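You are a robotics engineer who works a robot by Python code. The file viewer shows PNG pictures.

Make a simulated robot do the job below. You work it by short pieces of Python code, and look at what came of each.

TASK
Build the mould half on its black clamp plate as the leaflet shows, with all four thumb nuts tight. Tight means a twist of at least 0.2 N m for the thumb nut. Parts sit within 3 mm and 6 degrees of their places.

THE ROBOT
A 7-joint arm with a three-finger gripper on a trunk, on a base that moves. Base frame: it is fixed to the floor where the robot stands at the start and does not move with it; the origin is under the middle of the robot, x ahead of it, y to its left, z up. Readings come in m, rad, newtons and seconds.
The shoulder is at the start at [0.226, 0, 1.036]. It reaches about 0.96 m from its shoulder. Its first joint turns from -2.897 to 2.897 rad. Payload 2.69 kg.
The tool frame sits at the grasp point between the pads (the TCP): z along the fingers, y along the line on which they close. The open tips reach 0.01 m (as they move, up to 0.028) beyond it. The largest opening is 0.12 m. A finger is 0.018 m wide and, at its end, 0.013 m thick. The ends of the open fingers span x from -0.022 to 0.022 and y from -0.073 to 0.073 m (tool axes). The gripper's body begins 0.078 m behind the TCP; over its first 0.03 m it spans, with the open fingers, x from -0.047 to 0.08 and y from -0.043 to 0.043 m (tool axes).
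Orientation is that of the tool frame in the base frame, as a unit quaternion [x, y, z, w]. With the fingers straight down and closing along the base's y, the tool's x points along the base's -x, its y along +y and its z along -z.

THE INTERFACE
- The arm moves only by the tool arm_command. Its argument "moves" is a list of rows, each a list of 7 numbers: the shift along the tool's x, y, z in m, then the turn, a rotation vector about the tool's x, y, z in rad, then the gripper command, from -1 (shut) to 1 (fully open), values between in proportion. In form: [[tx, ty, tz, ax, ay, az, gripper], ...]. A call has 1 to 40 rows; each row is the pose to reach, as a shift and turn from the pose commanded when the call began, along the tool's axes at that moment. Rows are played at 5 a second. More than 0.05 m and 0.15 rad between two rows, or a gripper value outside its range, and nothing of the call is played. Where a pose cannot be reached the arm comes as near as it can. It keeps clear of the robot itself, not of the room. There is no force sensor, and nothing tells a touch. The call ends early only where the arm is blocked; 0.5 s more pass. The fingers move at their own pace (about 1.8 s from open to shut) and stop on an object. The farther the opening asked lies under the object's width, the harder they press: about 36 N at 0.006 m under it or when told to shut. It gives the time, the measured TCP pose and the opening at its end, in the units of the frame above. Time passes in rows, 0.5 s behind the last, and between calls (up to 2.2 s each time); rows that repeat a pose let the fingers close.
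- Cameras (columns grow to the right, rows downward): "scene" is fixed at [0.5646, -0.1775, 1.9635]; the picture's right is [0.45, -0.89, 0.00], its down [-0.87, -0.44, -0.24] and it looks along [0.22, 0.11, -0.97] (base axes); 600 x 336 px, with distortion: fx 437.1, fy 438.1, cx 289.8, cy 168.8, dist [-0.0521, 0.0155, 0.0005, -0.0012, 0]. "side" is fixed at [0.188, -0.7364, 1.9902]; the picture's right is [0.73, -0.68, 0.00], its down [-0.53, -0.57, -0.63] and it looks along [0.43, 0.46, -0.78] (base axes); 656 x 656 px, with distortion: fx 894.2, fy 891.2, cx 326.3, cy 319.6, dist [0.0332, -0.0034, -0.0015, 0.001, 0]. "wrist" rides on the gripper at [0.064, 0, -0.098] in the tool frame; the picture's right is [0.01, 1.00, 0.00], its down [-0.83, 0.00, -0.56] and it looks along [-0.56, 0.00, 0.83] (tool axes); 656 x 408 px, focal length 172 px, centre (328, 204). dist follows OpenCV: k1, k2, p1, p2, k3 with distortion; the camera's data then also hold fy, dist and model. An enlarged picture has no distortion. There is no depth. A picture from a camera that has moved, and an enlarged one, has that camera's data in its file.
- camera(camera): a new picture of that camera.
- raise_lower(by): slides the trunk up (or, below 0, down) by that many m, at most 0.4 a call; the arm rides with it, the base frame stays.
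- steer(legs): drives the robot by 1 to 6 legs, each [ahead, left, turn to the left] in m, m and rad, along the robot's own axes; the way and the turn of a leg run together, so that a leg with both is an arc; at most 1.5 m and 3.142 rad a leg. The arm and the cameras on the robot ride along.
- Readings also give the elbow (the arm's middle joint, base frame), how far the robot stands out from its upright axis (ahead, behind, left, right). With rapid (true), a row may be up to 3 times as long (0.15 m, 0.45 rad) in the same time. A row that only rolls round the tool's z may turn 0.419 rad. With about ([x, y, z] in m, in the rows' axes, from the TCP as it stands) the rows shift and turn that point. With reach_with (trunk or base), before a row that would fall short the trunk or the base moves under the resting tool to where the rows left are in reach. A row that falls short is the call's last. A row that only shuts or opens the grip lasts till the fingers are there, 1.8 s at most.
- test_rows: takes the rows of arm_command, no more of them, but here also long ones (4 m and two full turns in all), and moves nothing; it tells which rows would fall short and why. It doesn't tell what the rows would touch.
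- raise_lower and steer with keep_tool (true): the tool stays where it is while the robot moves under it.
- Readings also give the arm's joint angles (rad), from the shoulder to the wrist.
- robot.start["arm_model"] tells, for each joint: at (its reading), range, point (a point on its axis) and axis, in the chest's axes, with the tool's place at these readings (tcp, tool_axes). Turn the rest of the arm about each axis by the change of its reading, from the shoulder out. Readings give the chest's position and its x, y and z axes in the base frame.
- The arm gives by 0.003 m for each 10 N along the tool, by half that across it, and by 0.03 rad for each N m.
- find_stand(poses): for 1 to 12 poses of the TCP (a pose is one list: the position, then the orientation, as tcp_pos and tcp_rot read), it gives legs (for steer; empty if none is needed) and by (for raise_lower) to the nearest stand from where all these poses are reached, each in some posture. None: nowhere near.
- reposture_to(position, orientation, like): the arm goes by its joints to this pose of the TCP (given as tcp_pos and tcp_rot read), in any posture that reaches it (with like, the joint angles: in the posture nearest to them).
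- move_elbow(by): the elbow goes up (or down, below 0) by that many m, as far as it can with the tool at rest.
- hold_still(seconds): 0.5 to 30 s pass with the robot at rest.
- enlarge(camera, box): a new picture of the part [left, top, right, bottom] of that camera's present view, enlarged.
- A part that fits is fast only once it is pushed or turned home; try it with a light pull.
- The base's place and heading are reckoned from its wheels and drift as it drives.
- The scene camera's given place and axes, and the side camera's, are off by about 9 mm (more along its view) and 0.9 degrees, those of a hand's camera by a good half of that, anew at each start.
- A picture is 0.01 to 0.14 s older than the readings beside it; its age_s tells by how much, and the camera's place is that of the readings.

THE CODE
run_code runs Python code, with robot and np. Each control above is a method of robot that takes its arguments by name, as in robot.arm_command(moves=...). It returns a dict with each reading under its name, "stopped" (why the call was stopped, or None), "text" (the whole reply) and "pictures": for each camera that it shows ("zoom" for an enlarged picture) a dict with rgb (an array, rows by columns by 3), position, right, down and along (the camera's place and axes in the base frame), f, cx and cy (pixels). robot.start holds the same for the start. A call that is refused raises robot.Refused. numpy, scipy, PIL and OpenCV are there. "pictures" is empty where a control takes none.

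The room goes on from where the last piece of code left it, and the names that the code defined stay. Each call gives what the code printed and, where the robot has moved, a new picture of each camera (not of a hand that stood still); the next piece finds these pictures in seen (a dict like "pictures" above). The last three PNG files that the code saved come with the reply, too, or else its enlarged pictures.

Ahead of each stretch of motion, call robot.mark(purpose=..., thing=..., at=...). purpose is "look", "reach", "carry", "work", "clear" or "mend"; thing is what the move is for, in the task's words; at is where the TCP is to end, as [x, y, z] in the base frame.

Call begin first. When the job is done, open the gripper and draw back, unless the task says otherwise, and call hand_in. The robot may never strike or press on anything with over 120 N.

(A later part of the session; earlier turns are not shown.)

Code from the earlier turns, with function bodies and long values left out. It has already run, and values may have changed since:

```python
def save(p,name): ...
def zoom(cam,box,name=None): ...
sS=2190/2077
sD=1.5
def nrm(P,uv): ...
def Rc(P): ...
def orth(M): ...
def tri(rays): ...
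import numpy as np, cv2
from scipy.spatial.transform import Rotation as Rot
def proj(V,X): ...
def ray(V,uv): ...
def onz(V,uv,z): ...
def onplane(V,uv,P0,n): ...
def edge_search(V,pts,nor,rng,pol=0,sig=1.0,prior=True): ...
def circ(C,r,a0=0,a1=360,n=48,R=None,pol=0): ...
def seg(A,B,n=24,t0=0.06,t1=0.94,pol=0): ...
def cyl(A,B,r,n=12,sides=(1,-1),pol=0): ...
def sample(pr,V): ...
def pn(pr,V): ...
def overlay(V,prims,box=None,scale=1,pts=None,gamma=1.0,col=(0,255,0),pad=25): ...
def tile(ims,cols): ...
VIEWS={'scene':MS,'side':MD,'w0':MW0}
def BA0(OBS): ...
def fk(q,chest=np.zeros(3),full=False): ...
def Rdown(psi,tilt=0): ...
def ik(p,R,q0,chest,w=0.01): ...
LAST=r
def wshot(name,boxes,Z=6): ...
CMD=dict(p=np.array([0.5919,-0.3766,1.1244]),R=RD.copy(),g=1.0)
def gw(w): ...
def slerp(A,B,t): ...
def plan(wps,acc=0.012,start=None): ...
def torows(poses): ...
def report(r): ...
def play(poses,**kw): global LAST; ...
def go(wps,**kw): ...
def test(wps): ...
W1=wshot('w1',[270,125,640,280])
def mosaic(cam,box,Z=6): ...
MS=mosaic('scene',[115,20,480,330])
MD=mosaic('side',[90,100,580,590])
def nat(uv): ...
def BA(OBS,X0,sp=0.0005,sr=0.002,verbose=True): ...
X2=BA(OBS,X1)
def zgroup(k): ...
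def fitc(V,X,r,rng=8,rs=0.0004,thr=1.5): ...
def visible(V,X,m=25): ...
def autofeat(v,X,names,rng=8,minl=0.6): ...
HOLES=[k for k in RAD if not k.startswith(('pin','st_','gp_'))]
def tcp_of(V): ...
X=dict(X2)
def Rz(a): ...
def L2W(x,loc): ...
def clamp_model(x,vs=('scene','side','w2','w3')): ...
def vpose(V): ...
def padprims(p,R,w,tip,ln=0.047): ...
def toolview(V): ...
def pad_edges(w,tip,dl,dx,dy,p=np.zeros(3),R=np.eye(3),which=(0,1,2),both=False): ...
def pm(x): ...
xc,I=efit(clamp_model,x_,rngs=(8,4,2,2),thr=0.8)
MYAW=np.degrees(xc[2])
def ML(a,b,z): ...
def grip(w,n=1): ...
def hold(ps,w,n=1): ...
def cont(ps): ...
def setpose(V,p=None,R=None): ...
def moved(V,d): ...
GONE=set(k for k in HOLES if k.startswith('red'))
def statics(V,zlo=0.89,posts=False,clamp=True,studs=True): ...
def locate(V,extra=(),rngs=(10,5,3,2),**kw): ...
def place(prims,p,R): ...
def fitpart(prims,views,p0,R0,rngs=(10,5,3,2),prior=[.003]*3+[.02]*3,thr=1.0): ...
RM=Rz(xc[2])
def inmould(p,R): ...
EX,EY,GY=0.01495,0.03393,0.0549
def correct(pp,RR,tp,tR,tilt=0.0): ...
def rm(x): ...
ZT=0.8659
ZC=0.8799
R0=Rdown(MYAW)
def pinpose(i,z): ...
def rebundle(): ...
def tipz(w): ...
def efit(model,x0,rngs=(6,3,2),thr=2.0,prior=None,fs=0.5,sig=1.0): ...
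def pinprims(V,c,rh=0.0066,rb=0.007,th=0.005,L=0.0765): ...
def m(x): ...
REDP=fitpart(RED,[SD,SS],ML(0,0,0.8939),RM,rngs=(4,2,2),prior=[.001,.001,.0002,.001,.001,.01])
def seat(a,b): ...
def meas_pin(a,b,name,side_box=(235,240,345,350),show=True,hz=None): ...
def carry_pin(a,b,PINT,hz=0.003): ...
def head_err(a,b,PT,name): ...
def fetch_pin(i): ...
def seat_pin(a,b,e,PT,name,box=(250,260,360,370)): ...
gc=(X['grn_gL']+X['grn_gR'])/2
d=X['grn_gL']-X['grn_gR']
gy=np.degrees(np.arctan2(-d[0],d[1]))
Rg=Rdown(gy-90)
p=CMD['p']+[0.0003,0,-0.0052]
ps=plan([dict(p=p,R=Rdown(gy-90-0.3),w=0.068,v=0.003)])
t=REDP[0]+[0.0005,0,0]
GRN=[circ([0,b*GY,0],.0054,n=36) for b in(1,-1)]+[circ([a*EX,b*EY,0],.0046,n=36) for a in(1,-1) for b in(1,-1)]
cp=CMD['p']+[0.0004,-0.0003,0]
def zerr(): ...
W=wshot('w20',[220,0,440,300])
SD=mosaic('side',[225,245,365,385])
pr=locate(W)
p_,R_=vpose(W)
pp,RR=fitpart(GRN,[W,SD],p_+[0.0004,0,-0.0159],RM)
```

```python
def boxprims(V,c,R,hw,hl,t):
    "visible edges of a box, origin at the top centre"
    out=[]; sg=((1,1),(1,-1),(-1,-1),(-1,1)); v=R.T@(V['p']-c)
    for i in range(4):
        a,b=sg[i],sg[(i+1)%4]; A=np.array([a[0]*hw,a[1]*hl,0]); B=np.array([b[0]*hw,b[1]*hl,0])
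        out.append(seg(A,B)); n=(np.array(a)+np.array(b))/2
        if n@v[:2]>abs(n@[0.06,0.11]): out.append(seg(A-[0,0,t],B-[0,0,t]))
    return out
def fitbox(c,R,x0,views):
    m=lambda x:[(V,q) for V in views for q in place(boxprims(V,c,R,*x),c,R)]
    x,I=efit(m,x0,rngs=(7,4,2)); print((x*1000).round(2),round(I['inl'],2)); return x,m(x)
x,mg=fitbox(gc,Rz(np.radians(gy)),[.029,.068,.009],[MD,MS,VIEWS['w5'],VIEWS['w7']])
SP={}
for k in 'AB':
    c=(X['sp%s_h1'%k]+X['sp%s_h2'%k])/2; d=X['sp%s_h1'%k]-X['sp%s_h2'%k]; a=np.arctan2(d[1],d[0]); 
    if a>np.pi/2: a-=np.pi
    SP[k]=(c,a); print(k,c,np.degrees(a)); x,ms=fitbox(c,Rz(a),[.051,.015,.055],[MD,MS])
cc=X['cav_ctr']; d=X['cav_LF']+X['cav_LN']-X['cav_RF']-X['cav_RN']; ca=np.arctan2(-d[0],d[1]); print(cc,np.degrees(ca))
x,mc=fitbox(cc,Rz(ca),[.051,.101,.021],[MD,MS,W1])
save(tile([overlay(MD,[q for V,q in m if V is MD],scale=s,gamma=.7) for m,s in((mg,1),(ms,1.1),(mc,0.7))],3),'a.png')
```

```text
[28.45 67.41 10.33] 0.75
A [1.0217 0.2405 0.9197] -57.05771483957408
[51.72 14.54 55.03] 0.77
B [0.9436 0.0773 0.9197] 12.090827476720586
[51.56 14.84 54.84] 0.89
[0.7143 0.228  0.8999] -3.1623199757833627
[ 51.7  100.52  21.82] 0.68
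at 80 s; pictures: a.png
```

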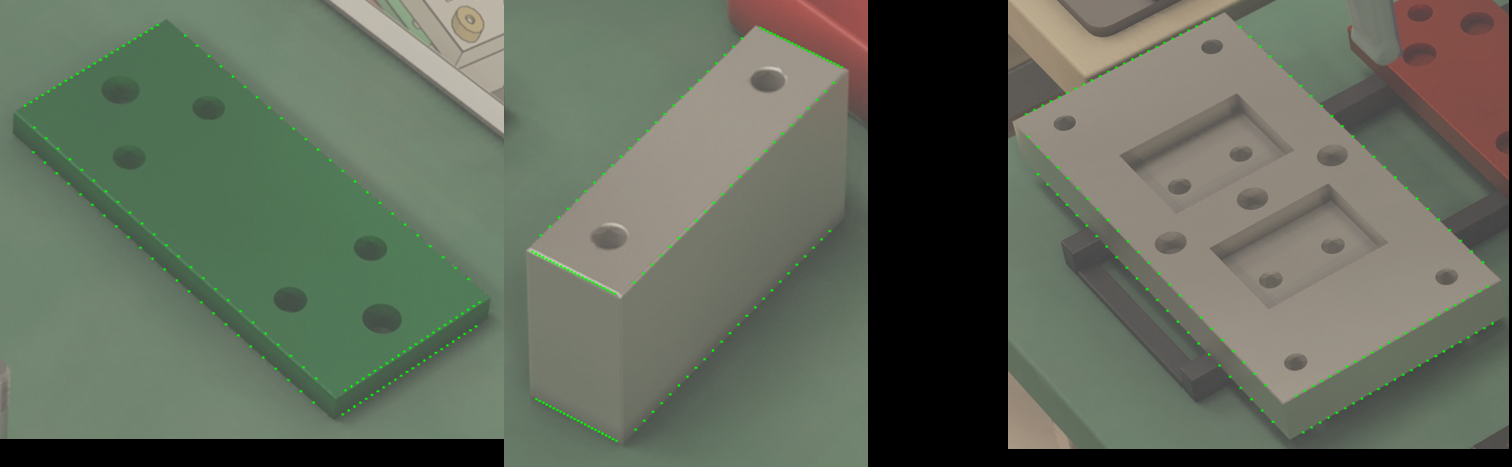

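```python
ZT=0.8639; GRNP=(pp,RR)
for a,b in (((845,255),(943,258)),((1020,340),(1088,358)),((1135,125),(1278,228)),((965,50),(1132,132))):
    print(tri([(MS['p'],ray(MS,np.array(a)*sS)),(MD['p'],ray(MD,np.array(b)*sD+[0,120]))])[0],end=' ')
p=CMD['p'].copy()
robot.mark(purpose='clear',thing='green plate',at=[p[0],p[1],1.01])
ps=[(p+[0,0,0.003],CMD['R'],gw(0.048))]+[(p+[0,0,0.003],CMD['R'],gw(0.074))]*2
c,a=SP['B']; Rs=Rdown(np.degrees(a)-90); ZG=0.9197-0.014+tipz(0.104); print(ZG)
g=np.array([c[0]+0.0005,c[1],ZG])
ps+=plan([dict(p=[p[0],p[1],1.025],w=0.085,v=0.035,blend=0.022),dict(p=[g[0],g[1],1.0],R=Rs,w=0.12,blend=0.05),dict(p=g+[0,0,0.025],v=0.03,blend=0),dict(p=g,v=0.012)],start=cont(ps))
robot.mark(purpose='reach',thing='spacer block',at=[*g])
play(ps)
W=wshot('w21',[200,110,460,260]); locate(W,studs=False,clamp=False); p_,R_=vpose(W); print('spacer in tool',R_.T@(c-p_)*1000)
```

```text
[1.0304 0.1521 0.8887] [1.0274 0.0558 0.8951] [1.1529 0.0586 0.8943] [1.1496 0.1497 0.8966] 0.9169045779088217
t=83.9 cmd=[0.9441 0.0773 0.9169] err_mm=[0.3 1.3 0.3] rot_mrad=[-1. -2.  4.] w=0.1201 q=[-0.89  1.72  1.43  1.49 -1.71 -1.72  0.74] chestz=1.0369 stop=None
locate: vs reading [ 0.  -0.2 -0.3 -0.2  0.4  0.4] vs cmd [-0.3  0.7  1.3] [-0.6 -1.   3.6] rms 0.44 n 39 inl 0.81 sd [0.02 0.04 0.05 0.99 0.86 0.62]
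spacer in tool [-0.6224 -0.3214 -1.5032]
at 84 s; pictures: scene, wrist, side, blank.png
```

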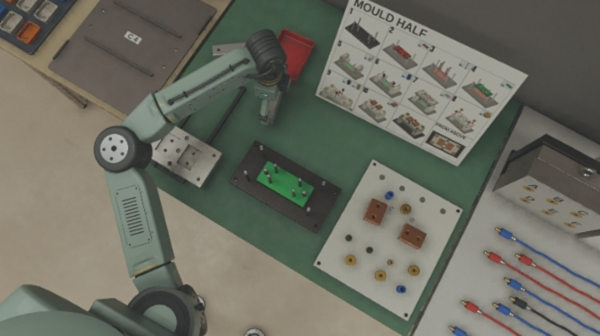

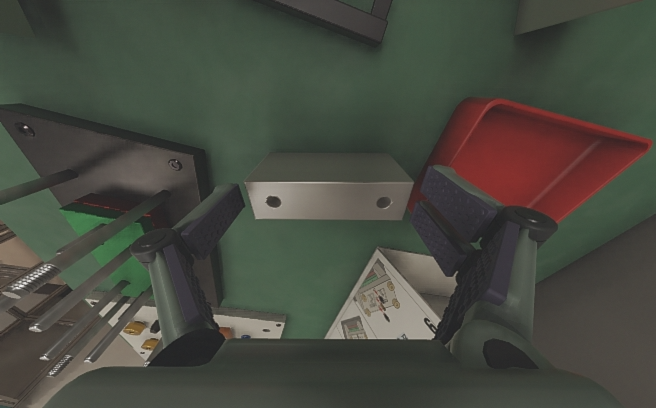

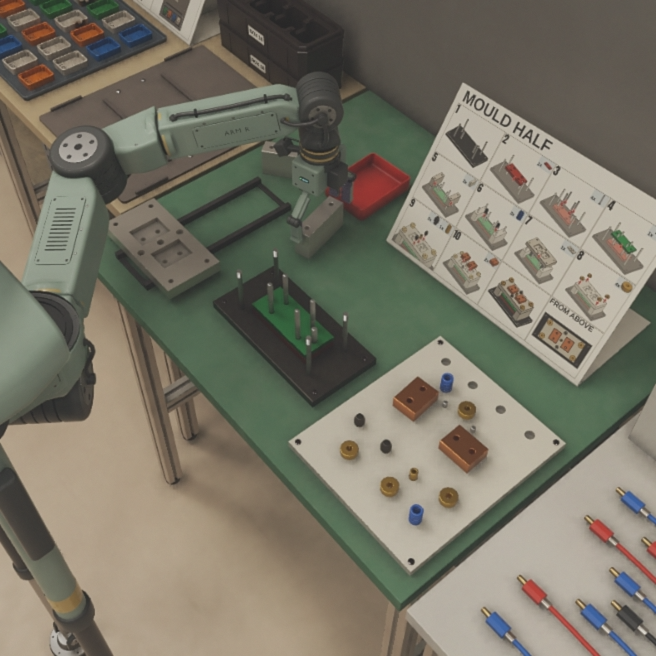

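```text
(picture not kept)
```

```python
p=CMD['p']+[0.0,-0.0004,-0.002]
ps=plan([dict(p=p,w=0.112,v=0.003)]); play(hold(ps,0.094,2))
assert 0.1<LAST['width']<0.106
GONE|={'spB_h1','spB_h2'}
robot.mark(purpose='carry',thing='spacer block',at=[*ML(0,-0.0859,0.932)])
t=ML(0,-0.0859,0)+[0.0005,0,0]; Rm90=Rdown(MYAW-90-0.25)
go([dict(p=p+[0,0,0.01],v=0.008,blend=0),dict(p=[p[0],p[1],1.052],v=0.035,blend=0.03),dict(p=[t[0],t[1],1.052],R=Rm90,blend=0.012),dict(p=[t[0],t[1],1.030],v=0.008)],acc=0.009)
def spprims(V,c,R):
    return [circ([a*0.0359,0,0],.0045,n=36) for a in(1,-1)]+boxprims(V,c,R,0.0517,0.0148,0.0553)
def meas_sp(name,b,box):
    W=wshot(name,[215,10,440,250]); SD=mosaic('side',box)
    pr=locate(W,extra=place(GRN,*GRNP)[:2]); p_,R_=vpose(W); c=p_+[0.0003,0,0.0035]
    pp,RR=fitpart(lambda V:spprims(V,c,RM),[W,SD],c,RM,rngs=(12,6,3,2)); bot=pp-RR@[0,0,0.0558]
    print('top',inmould(pp,RR),'bottom',inmould(bot,RR)[0],'in tool',R_.T@(pp-p_)*1000)
    save(tile([overlay(W,pr+place(spprims(W,c,RM),pp,RR),box=[0,100,1350,1440],scale=0.5,gamma=.7),overlay(SD,place(spprims(SD,c,RM),pp,RR)+[circ(ML(a*.0359,b*.0859,.9715),.003,n=10) for a in(1,-1)],box=[0,0,*SD['rgb'].shape[1::-1]],scale=0.8,gamma=.7)],2),'a.png')
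    return pp,RR,bot
pp,RR,bot=meas_sp('w22',-1,[270,245,380,385])
```

```text
t=85.1 cmd=[0.9441 0.0769 0.9149] err_mm=[0.3 1.2 1. ] rot_mrad=[-1. -2.  4.] w=0.104 q=[-0.89  1.71  1.43  1.49 -1.7  -1.72  0.74] chestz=1.0369 stop=None
t=89.0 cmd=[ 0.7596 -0.1402  1.03  ] err_mm=[-0.3  0.2 -0.4] rot_mrad=[ 1.  1. -2.] w=0.104 q=[-0.72  1.95  1.18  1.95 -2.07 -1.76  0.28] chestz=1.0363 stop=None
locate: vs reading [ 0.1  0.5  0.   1.7 -1.6 -0.2] vs cmd [-0.5  0.  -0.5] [ 4.  -1.6 -0.4] rms 0.30 n 170 inl 0.37 sd [0.07 0.05 0.05 0.32 0.44 0.16]
part: d [ 0.15  0.61  0.61  1.67  3.18 -7.88] rms 0.43 n 251 inl 0.65 sd [0.01 0.01 0.02 0.73 0.45 0.36]
top (array([   0.46,  -85.23, 1033.62]), array([ 1.5,  3.3, -7.9])) bottom [  0.28 -85.14 977.82] in tool [ 0.6499  0.4191 -4.1036]
at 89 s; pictures: scene, wrist, side, blank.png, a.png
```

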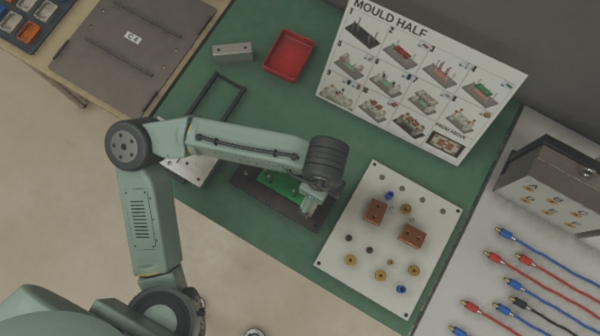

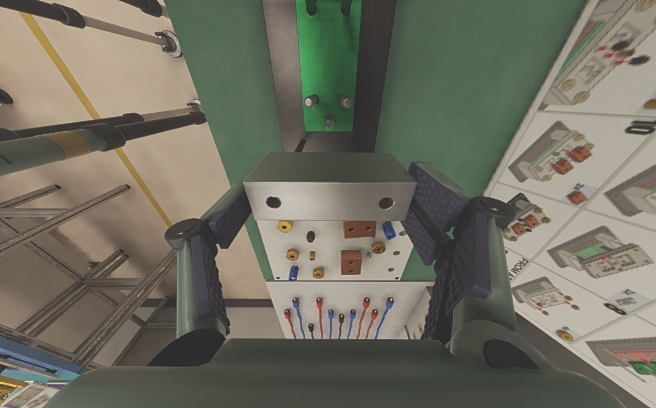

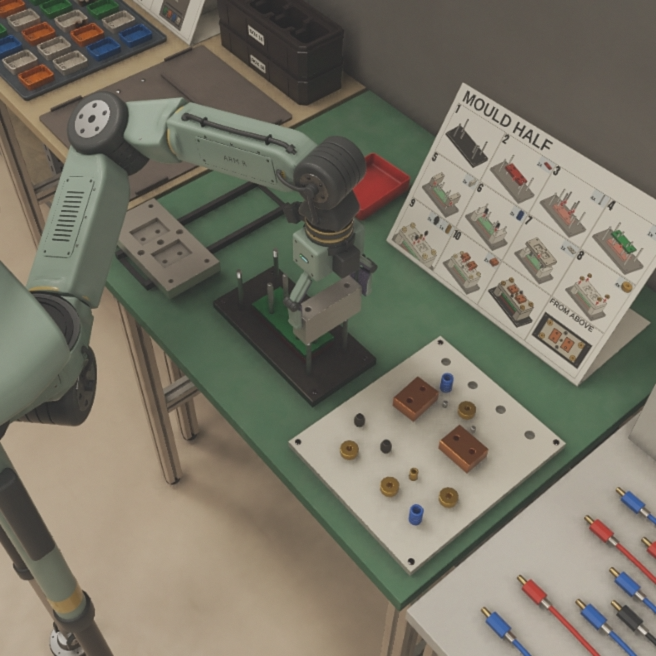

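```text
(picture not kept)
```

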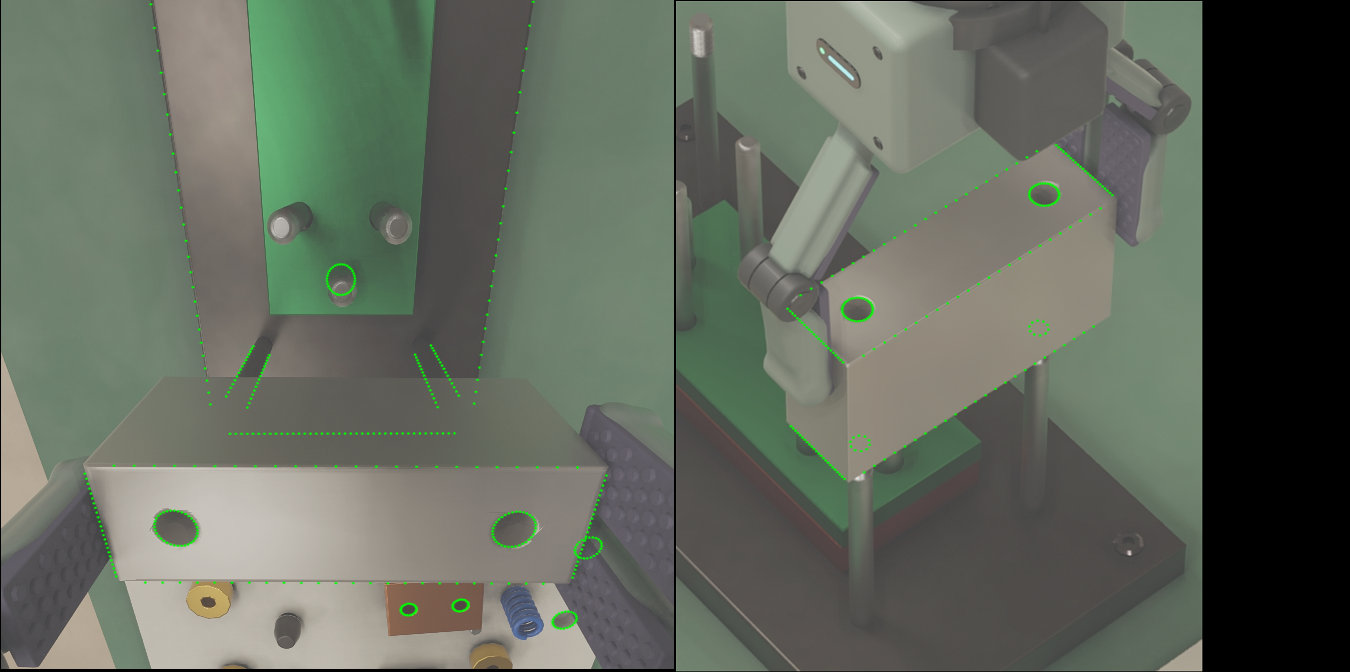

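```python
def lower_sp(pp,RR,bot,b):
    cp,cR=correct(bot,RR,ML(0,b*0.0859,bot[2]),RM,tilt=0.5)
    zf=cp[2]-(bot[2]-ZC)-0.0005
    go([dict(p=cp+[0,0,-0.003],R=cR,v=0.003,blend=0),dict(p=cp+[0,0,-0.018],v=0.004)])
    assert zerr()<0.0028
    go([dict(p=cp+[0,0,-0.045],v=0.012)])
    assert zerr()<0.003
    go([dict(p=[cp[0],cp[1],zf+0.008],v=0.012,blend=0),dict(p=[cp[0],cp[1],zf],v=0.004)])
lower_sp(pp,RR,bot,-1)
pp,RR,bot=meas_sp('w23',-1,[270,275,380,415])
```

```text
t=90.8 cmd=[ 0.7592 -0.1409  1.012 ] err_mm=[-1.9  1.2 -1.6] rot_mrad=[ 4.  2. -2.] w=0.104 q=[-0.73  1.94  1.22  1.98 -2.05 -1.73  0.26] chestz=1.0354 stop=None
t=92.0 cmd=[ 0.7592 -0.1409  0.985 ] err_mm=[-0.7 -0.5 -1. ] rot_mrad=[-1.  3. -2.] w=0.104 q=[-0.73  1.9   1.25  2.03 -2.   -1.7   0.25] chestz=1.0353 stop=None
t=93.8 cmd=[ 0.7592 -0.1409  0.9316] err_mm=[-1.7  0.4 -0.4] rot_mrad=[ 2. -3. -2.] w=0.104 q=[-0.74  1.84  1.35  2.1  -1.91 -1.62  0.22] chestz=1.035 stop=None
locate: vs reading [ 0.6 -0.2 -0.2  0.1 -0.1  2.5] vs cmd [-1.2  0.1  0.1] [ 3.8 -2.7  0.5] rms 0.35 n 76 inl 0.26 sd [0.01 0.02 0.04 0.49 0.35 0.4 ]
part: d [ 0.15  0.23  0.68 17.08 -0.47  3.42] rms 0.48 n 252 inl 0.66 sd [0.01 0.01 0.01 0.64 0.52 0.41]
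top (array([ -0.64, -86.27, 935.84]), array([17.1,  0.5,  3.4])) bottom [ -0.67 -85.32 880.05] in tool [ 0.2658  0.4575 -4.1734]
at 94 s; pictures: scene, wrist, side, blank.png, a.png
```

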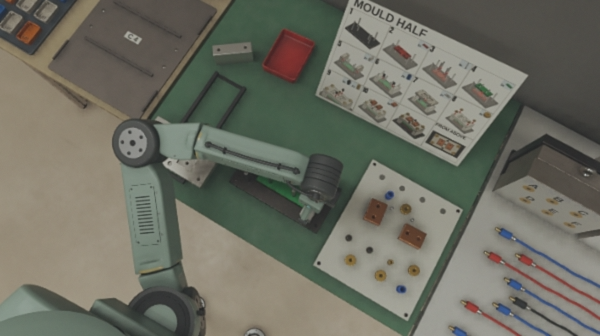

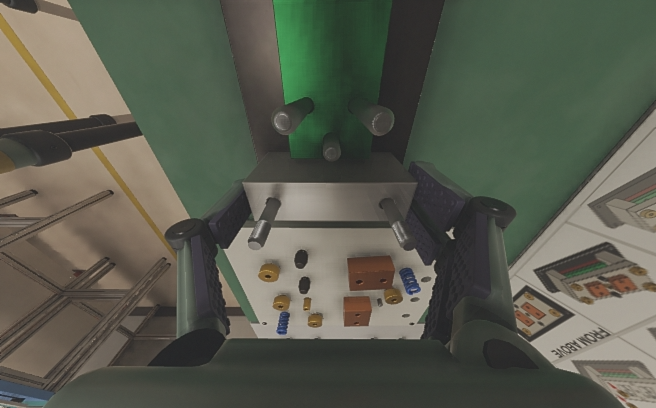

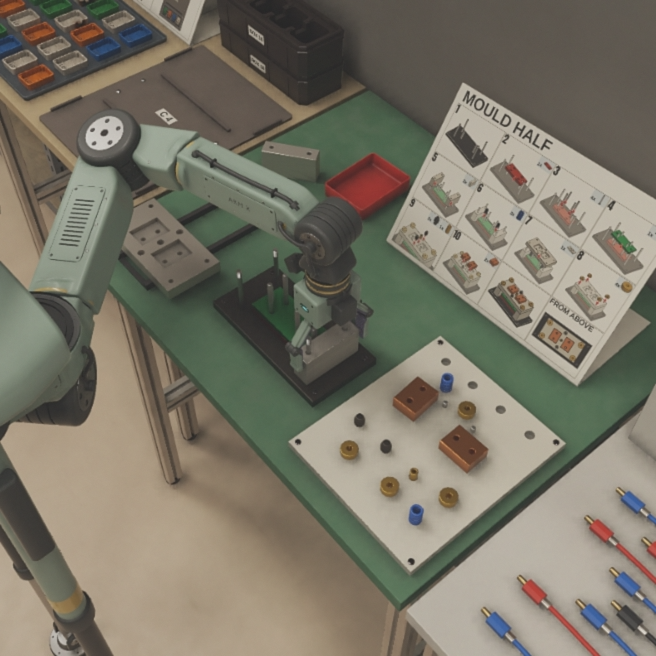

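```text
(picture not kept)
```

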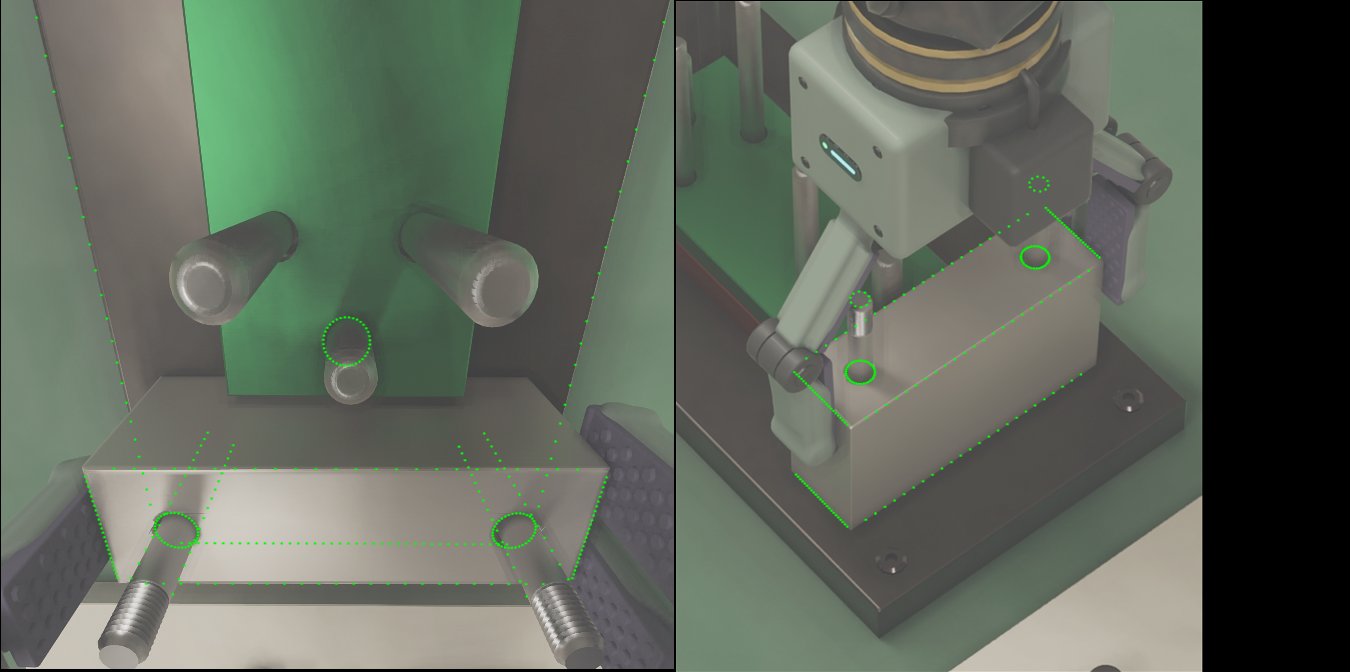

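```python
S0=robot.start['pictures']['side']
print('crate corners',onz(MD,(np.array([[303,105],[343,88],[225,50]])-[90,100])*6.,0.87))
p=CMD['p'].copy()
robot.mark(purpose='clear',thing='spacer block',at=[p[0],p[1],1.01])
ps=[(p,CMD['R'],gw(0.12))]*2
c,a=SP['A']; Rs=Rdown(np.degrees(a)-90)
g=np.array([c[0]+0.0005,c[1]-0.0003,ZG-0.002])
ps+=plan([dict(p=[p[0],p[1],1.015],v=0.035,blend=0.02),dict(p=[g[0],g[1],0.995],R=Rs,blend=0.05),dict(p=g+[0,0,0.025],v=0.03,blend=0),dict(p=g,v=0.012)],start=cont(ps))
print(robot.test_rows(moves=torows(ps))['text'],len(ps))
robot.mark(purpose='reach',thing='spacer block',at=[*g])
play(ps)
W=wshot('w24',[200,110,460,260]); locate(W,studs=False,clamp=False); p_,R_=vpose(W); print('spacer in tool',R_.T@(c-p_)*1000)
```

```text
crate corners [[1.1722 0.373  0.87  ]
 [1.2713 0.3592 0.87  ]
 [1.1759 0.6293 0.87  ]]
every row is in reach 21
t=98.8 cmd=[1.0222 0.2402 0.9149] err_mm=[-2.5  1.5  0.6] rot_mrad=[-6.  0. -3.] w=0.1198 q=[-0.76  1.7   1.46  0.8  -1.6  -1.74  2.52] chestz=1.0357 stop=None
locate: vs reading [ 0.1 -0.4 -1.1  0.  -0.2 -0.4] vs cmd [-2.6  0.1 -0. ] [-5.2 -0.4 -2. ] rms 0.55 n 26 inl 0.54 sd [0.04 0.04 0.06 0.92 0.96 0.71]
spacer in tool [ 1.8894  0.9572 -4.8252]
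at 99 s; pictures: scene, wrist, side, blank.png
```

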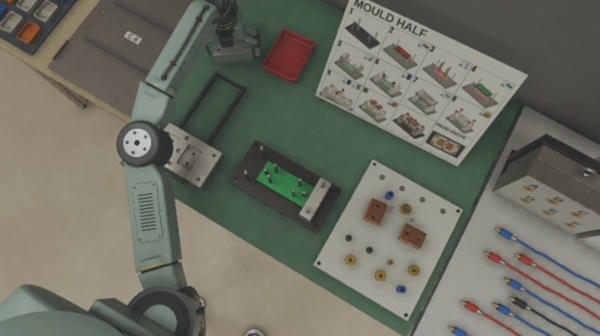

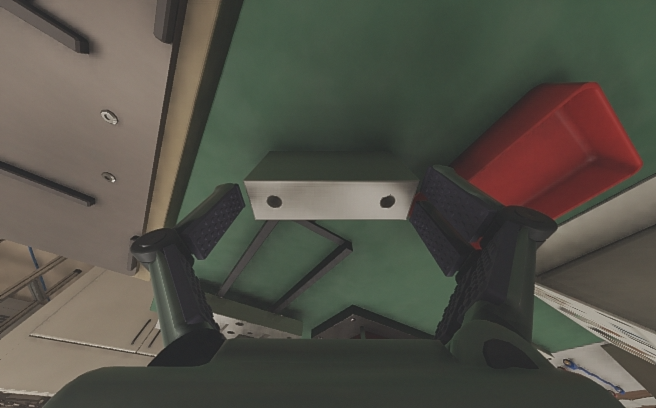

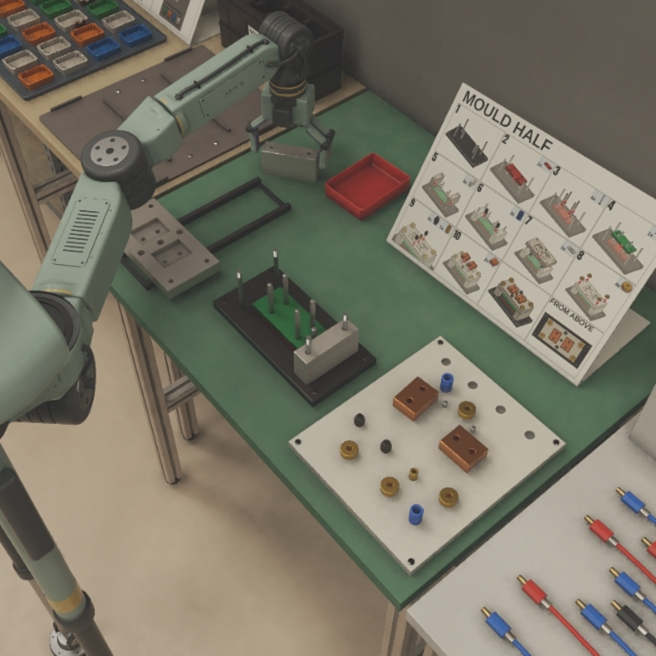

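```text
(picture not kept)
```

```python
p=CMD['p']+CMD['R']@[0.0017,0.0005,-0.0005]
ps=plan([dict(p=p,w=0.112,v=0.003)]); play(hold(ps,0.094,2))
assert 0.1<LAST['width']<0.106
GONE|={'spA_h1','spA_h2'}
robot.mark(purpose='carry',thing='spacer block',at=[*ML(0,0.0859,0.932)])
t=ML(0,0.0859,0)+[0.0003,-0.0003,0]; Rm90=Rdown(MYAW-90)
go([dict(p=p+[0,0,0.01],v=0.008,blend=0),dict(p=p+[-0.02,-0.012,0.10],v=0.035,blend=0.05),dict(p=[t[0]+0.1,t[1]+0.08,1.052],R=Rdown(-110),blend=0.05),dict(p=[t[0],t[1],1.052],R=Rm90,blend=0.012),dict(p=[t[0],t[1],1.030],v=0.008)],acc=0.009)
pp,RR,bot=meas_sp('w25',1,[200,180,310,320])
```

```text
t=99.8 cmd=[1.0239 0.2407 0.9154] err_mm=[-1.1 -0.2  1.2] rot_mrad=[-6.  0. -3.] w=0.1039 q=[-0.75  1.71  1.46  0.78 -1.6  -1.74  2.53] chestz=1.0357 stop=None
t=103.9 cmd=[0.7688 0.031  1.03  ] err_mm=[-2.4  0.4  1.3] rot_mrad=[ 4. -2. -2.] w=0.1039 q=[-1.21  1.98  1.17  2.   -2.11 -1.73  0.7 ] chestz=1.0357 stop=None
locate: vs reading [-0.1 -0.1 -0.8  0.8 -1.1  1.5] vs cmd [-2.3  0.   0.6] [ 5.  -3.1  0.1] rms 0.36 n 148 inl 0.40 sd [0.07 0.06 0.05 0.36 0.48 0.13]
part: d [ 0.09 -0.29 -0.67  8.16  1.69  0.08] rms 0.46 n 298 inl 0.78 sd [0.01 0.01 0.01 0.78 0.42 0.36]
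top (array([  -1.57,   85.26, 1033.44]), array([8.1, 2.1, 0.1])) bottom [ -1.69  85.71 977.65] in tool [-0.2578  0.4135 -2.8308]
at 104 s; pictures: scene, wrist, side, blank.png, a.png
```

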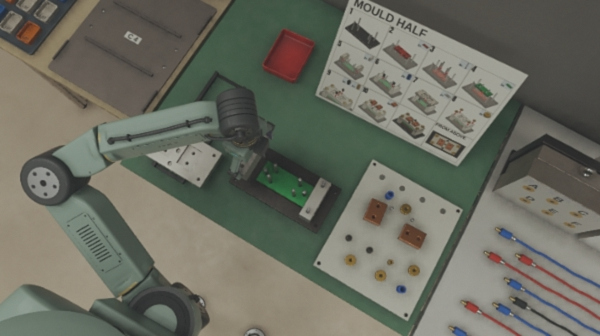

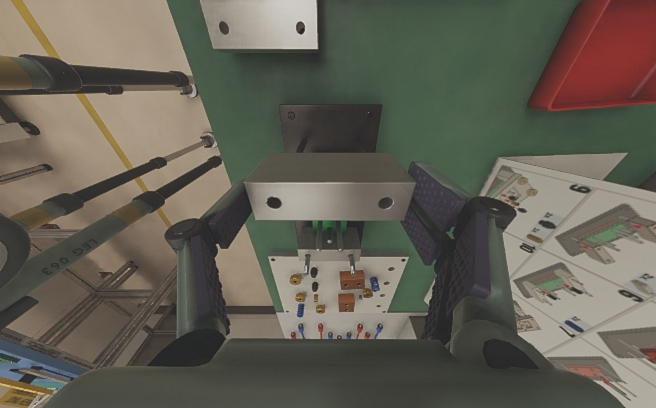

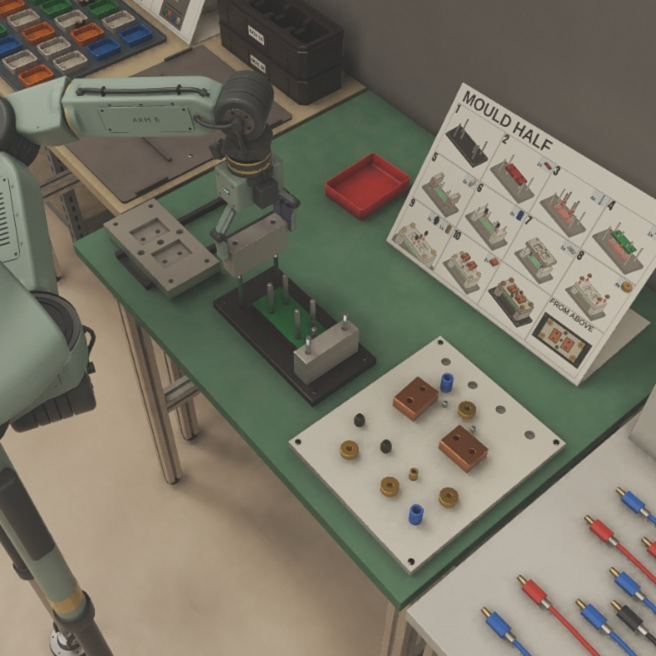

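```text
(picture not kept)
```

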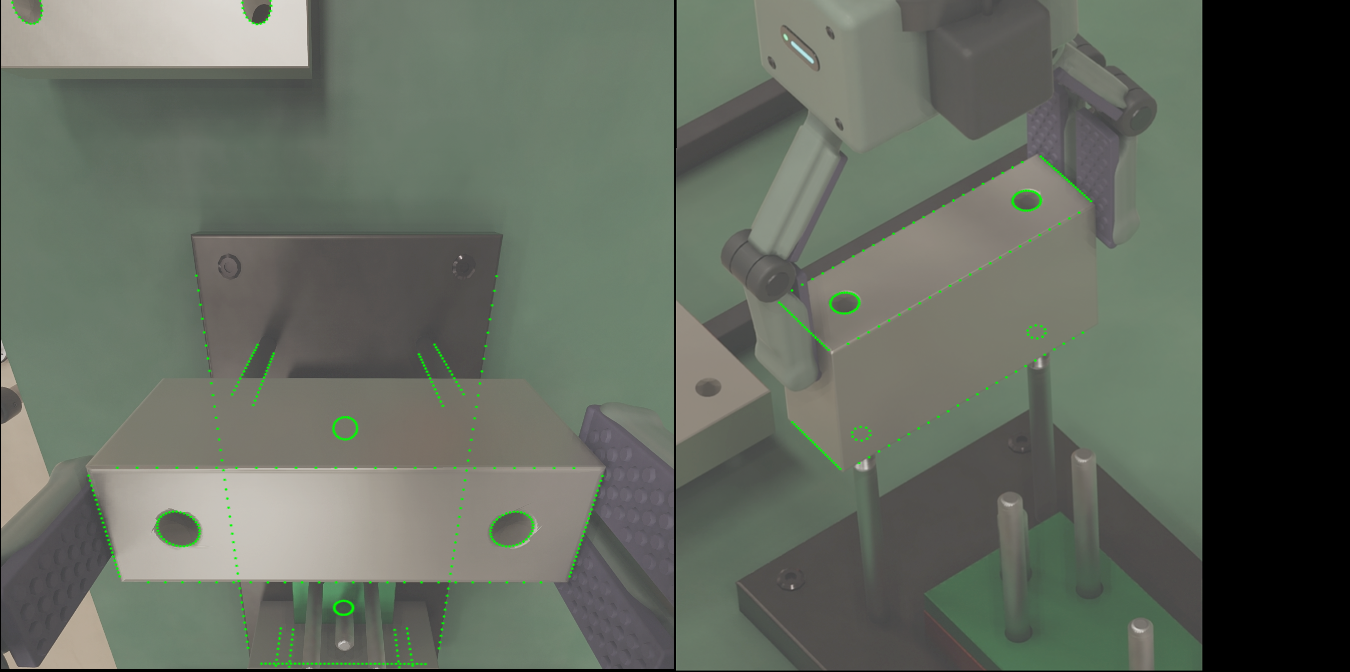

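```python
lower_sp(pp+[.0004,0,0],RR,bot+[.0004,0,0],1)
W=wshot('w26',[215,10,440,250]); pr=locate(W); p_,R_=vpose(W); print('spacer top',inmould(p_+R_@[-.0003,.0004,-.0028],RM)[0])
SPR={}; ims=[]
for k in ('spr1','spr2'):
    c=X2[k]; vs=[VIEWS[v] for v in (('scene','side','w1','w7') if k=='spr1' else ('scene','side','w1'))]
    def m(x):
        out=[]
        for V in vs:
            a=np.degrees(np.arctan2(*(V['p']-c)[1::-1]))
            out+=[(V,cyl([x[0],x[1],.881],[x[0],x[1],.904],x[2],n=24)),(V,circ([x[0],x[1],x[3]-.0015],x[2],a+110,a+250,n=16))]
        return out
    x,I=efit(m,[c[0],c[1],.0097,.9075],rngs=(8,4,3),fs=1); print(k,x,I['inl']); SPR[k]=x
    ims+=[overlay(V,[q for U,q in m(x) if U is V]+[circ([x[0],x[1],x[3]-.0015],.0058,n=12)],scale=s,gamma=.7) for V,s in zip(vs[1:],(1.6,2,1.2))]
save(tile(ims,5),'a.png')
```

```text
t=105.2 cmd=[0.7701 0.0313 1.012 ] err_mm=[-1.9  0.3 -0.6] rot_mrad=[ 1. -5. -0.] w=0.1039 q=[-1.21  1.96  1.21  2.03 -2.08 -1.69  0.7 ] chestz=1.037 stop=None
t=106.3 cmd=[0.7701 0.0313 0.985 ] err_mm=[-1.3 -0.4 -0.1] rot_mrad=[ 1. -5. -0.] w=0.1039 q=[-1.22  1.93  1.25  2.08 -2.04 -1.65  0.69] chestz=1.0351 stop=None
t=108.0 cmd=[0.7701 0.0313 0.9318] err_mm=[-2.8 -0.5  0. ] rot_mrad=[ 1. -5. -0.] w=0.1039 q=[-1.22  1.87  1.35  2.14 -1.94 -1.58  0.66] chestz=1.0354 stop=None
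locate: vs reading [ 0.6  0.5  0.9 -0.6 -1.3  0.3] vs cmd [-2.1 -0.5  1.2] [-0.2 -5.9 -0.2] rms 0.28 n 48 inl 0.19 sd [0.01 0.02 0.05 0.61 0.24 0.33]
spacer top [ -0.11  85.1  935.79]
spr1 [ 0.8583 -0.2992  0.0091  0.9083] 0.95703125
spr2 [ 0.6645 -0.4181  0.0091  0.9078] 0.9791666666666666
at 108 s; pictures: scene, wrist, side, blank.png, a.png
```

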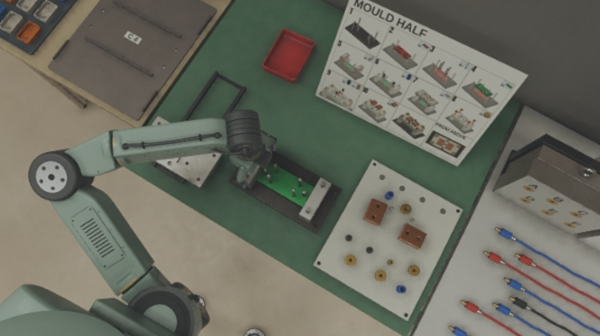

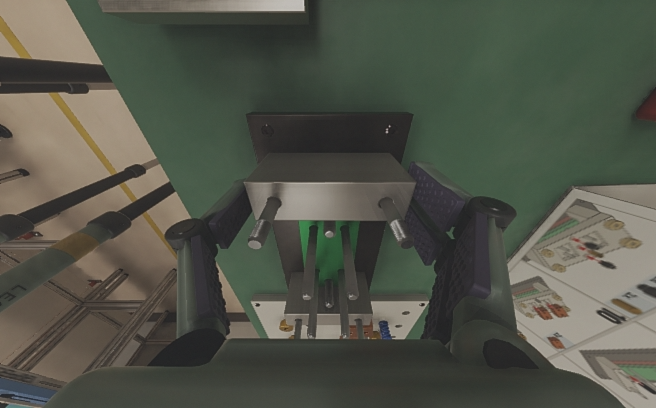

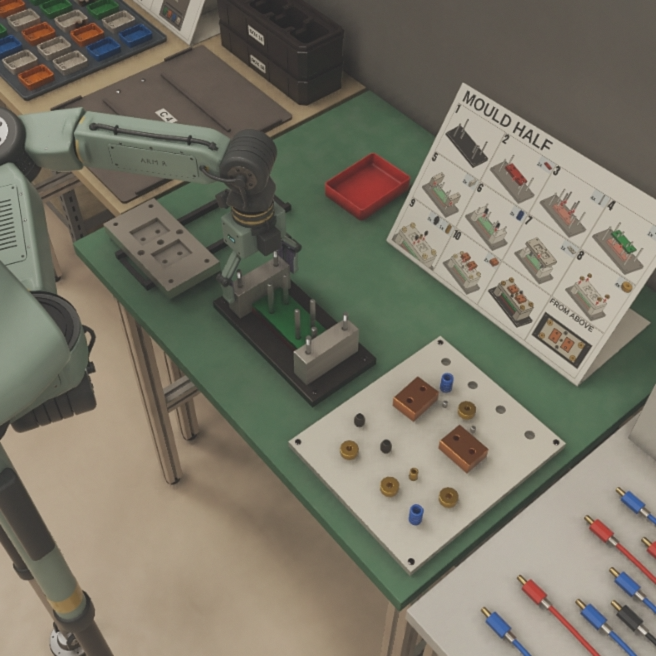

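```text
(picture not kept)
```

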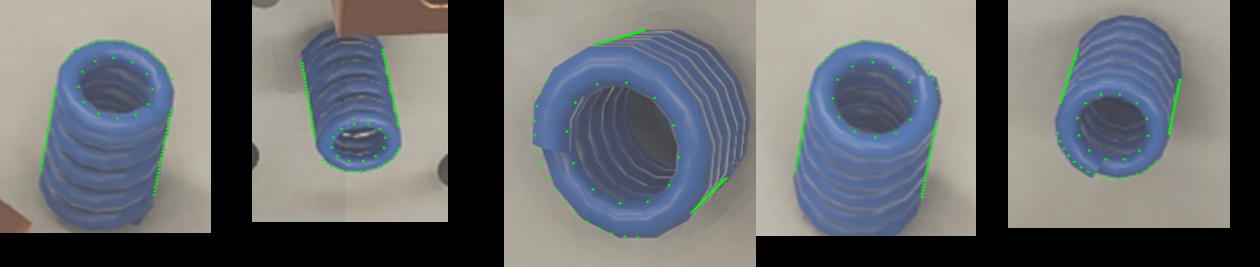

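```python
p=CMD['p'].copy()
robot.mark(purpose='clear',thing='spacer block',at=[p[0],p[1],1.01])
ps=[(p+[0,0,0.0005],CMD['R'],gw(0.12))]*2
ZS=0.908-0.0085+tipz(0.017); print(ZS)
g=np.array([*SPR['spr1'][:2],ZS])-R0@[0,0.0009,0]+[0.0007,0,0]
ps+=plan([dict(p=[p[0],p[1],1.03],v=0.035,blend=0.03),dict(p=[p[0]+0.03,p[1]-0.1,1.03],R=Rdown(-68),w=0.1,blend=0.05),dict(p=[g[0],g[1],1.0],R=R0,w=0.04,blend=0.05),dict(p=g+[0,0,0.02],w=0.034,v=0.03,blend=0),dict(p=g+[0,0,0.002],v=0.01)],start=cont(ps))
robot.mark(purpose='reach',thing='spring',at=[*g])
play(ps)
GONE|={'ph1','ph2','ph3','ph4'}-{'ph1','ph2','ph3','ph4'}
W=wshot('w27',[200,60,440,260]); locate(W,studs=False,clamp=False); p_,R_=vpose(W); print('spring in tool',R_.T@(np.r_[SPR['spr1'][:2],.908]-p_)*1000)
```

```text
0.9228509395660812
t=113.5 cmd=[ 0.8589 -0.3001  0.9249] err_mm=[-0.  -0.2 -0.3] rot_mrad=[0. 2. 5.] w=0.0349 q=[-0.2   1.87  1.57  1.5  -1.87 -1.6  -1.24] chestz=1.0369 stop=None
locate: vs reading [ 0.1 -0.3 -0.3 -1.4  1.1 -1.4] vs cmd [ 0.2 -0.2 -0.1] [-0.2  4.1  1.9] rms 0.38 n 55 inl 0.46 sd [0.06 0.03 0.08 0.64 0.92 0.34]
spring in tool [ 0.8     1.0169 16.7172]
at 113 s; pictures: scene, wrist, side, blank.png
```

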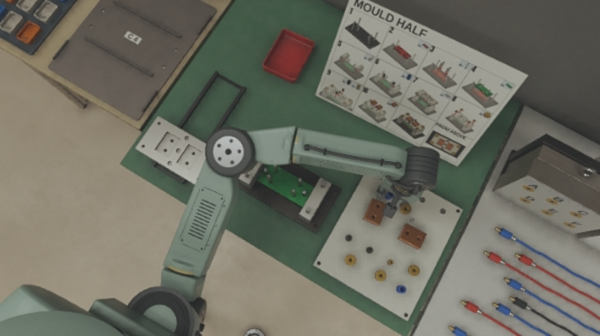

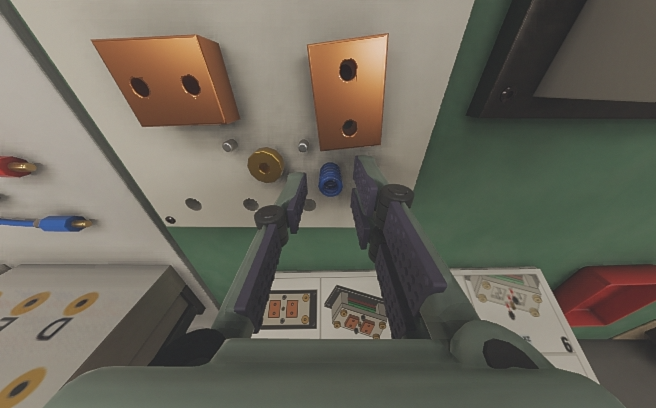

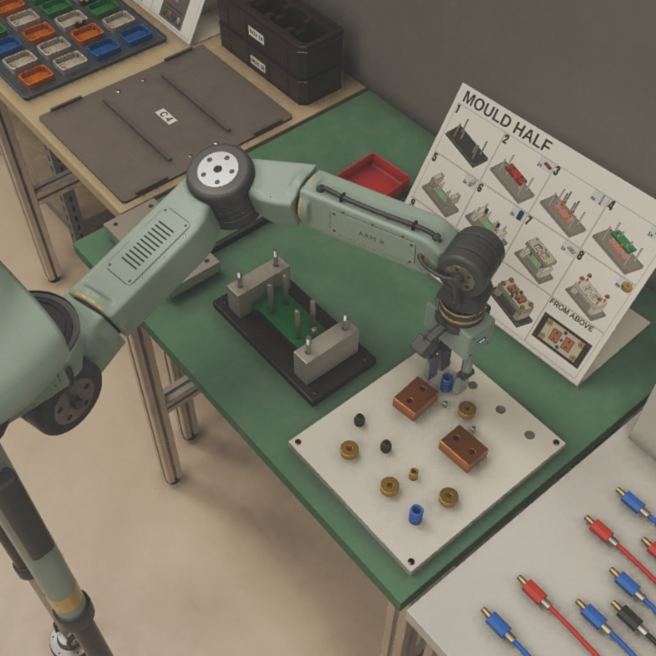

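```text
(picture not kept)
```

```python
p=CMD['p']+[-0.0007,0,-0.002]
ps=plan([dict(p=p,w=0.026,v=0.003)]); play(hold(ps,0.010,2))
assert 0.014<LAST['width']<0.02
t=ML(0,GY,0)-R0@[0,0.0009,0]+[0.0009,0,0]
robot.mark(purpose='carry',thing='spring',at=[t[0],t[1],0.961])
go([dict(p=p+[0,0,0.014],v=0.008,blend=0),dict(p=[p[0],p[1],1.035],v=0.035,blend=0.035),dict(p=[t[0],t[1],1.035],blend=0.015),dict(p=[t[0],t[1],0.998],v=0.012)])
def sprprims(V,c):
    a=np.degrees(np.arctan2(*(V['p']-c)[1::-1]))
    return [cyl([0,0,-.027],[0,0,-.009],.0091,n=20),circ([0,0,-.0015],.0091,a+110,a+250,n=16),circ([0,0,-.0015],.0057,a+100,a+260,n=14),circ([0,0,-.0283],.0091,a-60,a+60,n=14)]
def meas_spr(name,b,box):
    W=wshot(name,[200,60,440,240]); SD=mosaic('side',box)
    ex=[cyl(ML(a*.0359,bb*.0859,.94),ML(a*.0359,bb*.0859,.956),xc[6],n=16) for a in(1,-1) for bb in (1,-1)]
    ex=[q for q in ex if visible(W,q[1])]
    pr=locate(W,extra=ex,studs=False); p_,R_=vpose(W); c=p_+R_@[0,0.0009,0.0148]
    pp,RR=fitpart(lambda V:sprprims(V,c),[W,SD],c,np.eye(3),rngs=(7,4,3),prior=[.001,.001,.001,.01,.01,1e-5]); bot=pp-RR@[0,0,0.03]
    print('top',inmould(pp,RM@RR),'bottom',inmould(bot,RR)[0],'in tool',R_.T@(pp-p_)*1000,'tcp',inmould(p_,R_)[0])
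    save(tile([overlay(W,pr+place(sprprims(W,c),pp,RR),box=[250,150,1350,1050],scale=0.7,gamma=.7),overlay(SD,place(sprprims(SD,c),pp,RR)+[circ(ML(0,b*GY,.9339),.0033,n=10)],box=[0,0,*SD['rgb'].shape[1::-1]],scale=0.9,gamma=.7)],2),'a.png')
    return pp,RR,bot
pp,RR,bot=meas_spr('w28',1,[215,215,325,325])
```

```text
t=114.5 cmd=[ 0.8582 -0.3001  0.9229] err_mm=[-0.6 -0.5  0. ] rot_mrad=[0. 2. 5.] w=0.0183 q=[-0.21  1.86  1.57  1.5  -1.86 -1.59 -1.24] chestz=1.0369 stop=None
t=118.3 cmd=[ 0.7676 -0.0006  0.998 ] err_mm=[-1.8  1.6  0.2] rot_mrad=[0. 2. 5.] w=0.0183 q=[-1.09  1.84  1.18  2.06 -2.   -1.78 -1.01] chestz=1.0365 stop=None
locate: vs reading [-0.  -0.   0.1 -6.  -2.6  0.5] vs cmd [-1.3  2.2  0.5] [-6.3 -0.9  3.7] rms 0.48 n 90 inl 0.40 sd [0.07 0.06 0.09 0.52 0.58 0.21]
part: d [-0.79  0.04  1.02 -6.96  8.82 -0.  ] rms 0.55 n 66 inl 0.39 sd [0.06 0.03 0.07 2.09 2.83 0.  ]
top (array([ -1.3 ,  56.95, 984.75]), array([-7. ,  8.8, -0. ])) bottom [ -1.56  56.73 954.75] in tool [ 0.7851  0.8934 13.7748] tcp [ -0.53  56.15 998.53]
at 118 s; pictures: scene, wrist, side, blank.png, a.png
```

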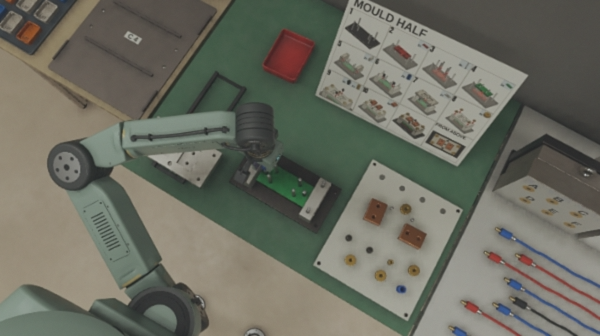

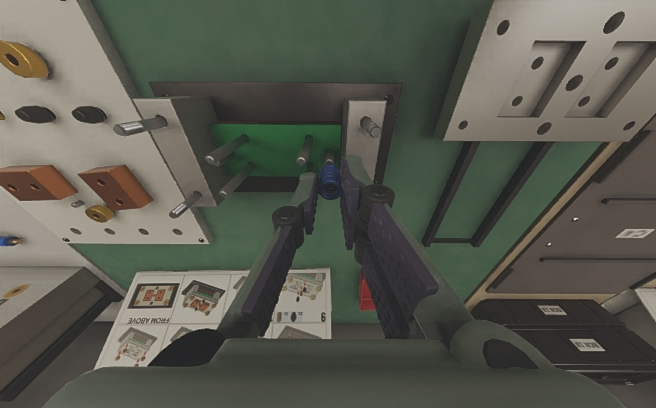

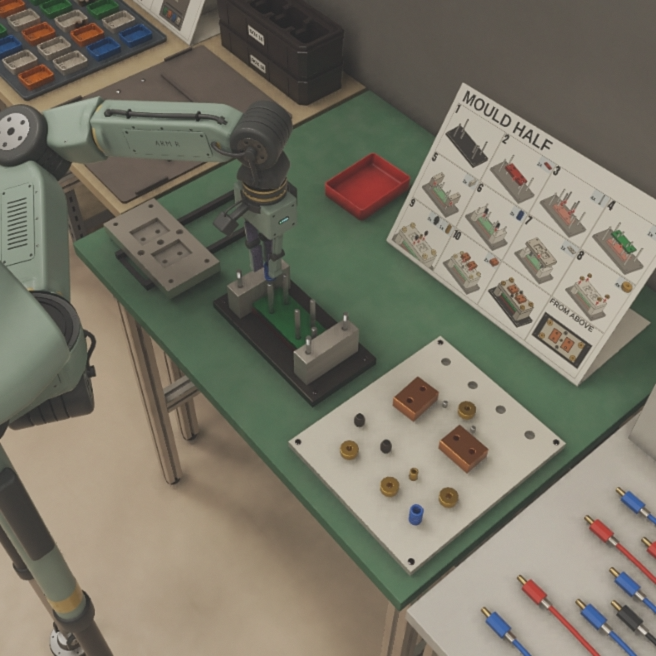

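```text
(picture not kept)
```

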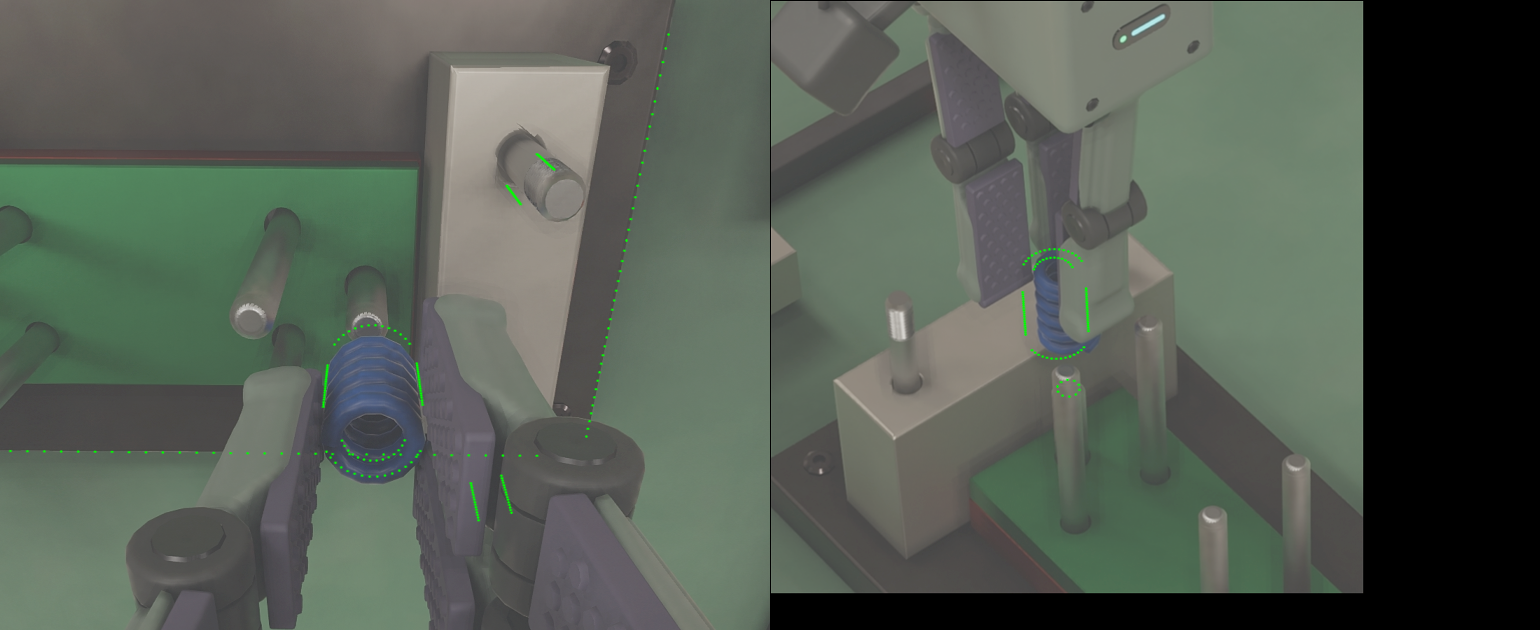

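```python
def exstuds(W):
    return [q for q in [cyl(ML(a*.0359,bb*.0859,.94),ML(a*.0359,bb*.0859,.956),xc[6],n=16) for a in(1,-1) for bb in (1,-1)] if visible(W,q[1])]
def meas_spr(name,b,box,g0=(0,0.0009,0.0148),wbox=[90,30,600,245]):
    W=wshot(name,wbox); SD=mosaic('side',box)
    pr=locate(W,extra=exstuds(W),studs=False); p_,R_=vpose(W); best=None
    for dx in (-0.004,-0.002,0,0.002,0.004):
        c=p_+R_@(np.array(g0)+[dx,0,0])
        mdl=lambda d:[(V,q) for V in (W,SD) for q in place(sprprims(V,c),c+d[:3],Rot.from_rotvec([d[3],d[4],0]).as_matrix())]
        d,I=efit(mdl,np.zeros(5),rngs=(8,4,3),prior=[.001,.001,.001,.01,.01],thr=2,fs=0.8)
        if best is None or I['inl']>best[0]: best=(I['inl'],c+d[:3],Rot.from_rotvec([d[3],d[4],0]).as_matrix())
    inl,pp,RR=best; bot=pp-RR@[0,0,0.03]
    print('inl',inl,'top',inmould(pp,RM@RR),'bottom',inmould(bot,RR)[0],'in tool',R_.T@(pp-p_)*1000,'tcp',inmould(p_,R_)[0])
    u=proj(W,pp)
    save(tile([overlay(W,pr+place(sprprims(W,pp),pp,RR),box=[u[0]-350,u[1]-450,u[0]+350,u[1]+150],scale=0.9,gamma=.7),overlay(SD,place(sprprims(SD,pp),pp,RR)+[circ(ML(0,b*GY,.9339),.0033,n=10)],scale=1.6,pad=70,gamma=.7)],2),'a.png')
    return pp,RR,bot,p_
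pp,RR,bot,p_=meas_spr('w28',1,[215,215,325,325])
```

```text
locate: vs reading [ 0.4  0.3 -0.2 -1.7  1.1  1.3] vs cmd [-0.9  2.4  0.2] [-2.   2.8  4.5] rms 0.44 n 236 inl 0.49 sd [0.02 0.02 0.02 0.11 0.21 0.09]
inl 0.5714285714285714 top (array([  3.31,  57.3 , 982.88]), array([-0.7,  0.4,  0. ])) bottom [  3.3   57.27 952.88] in tool [-3.4492  0.869  15.3458] tcp [ -0.09  56.45 998.24]
at 118 s; pictures: blank.png, a.png
```

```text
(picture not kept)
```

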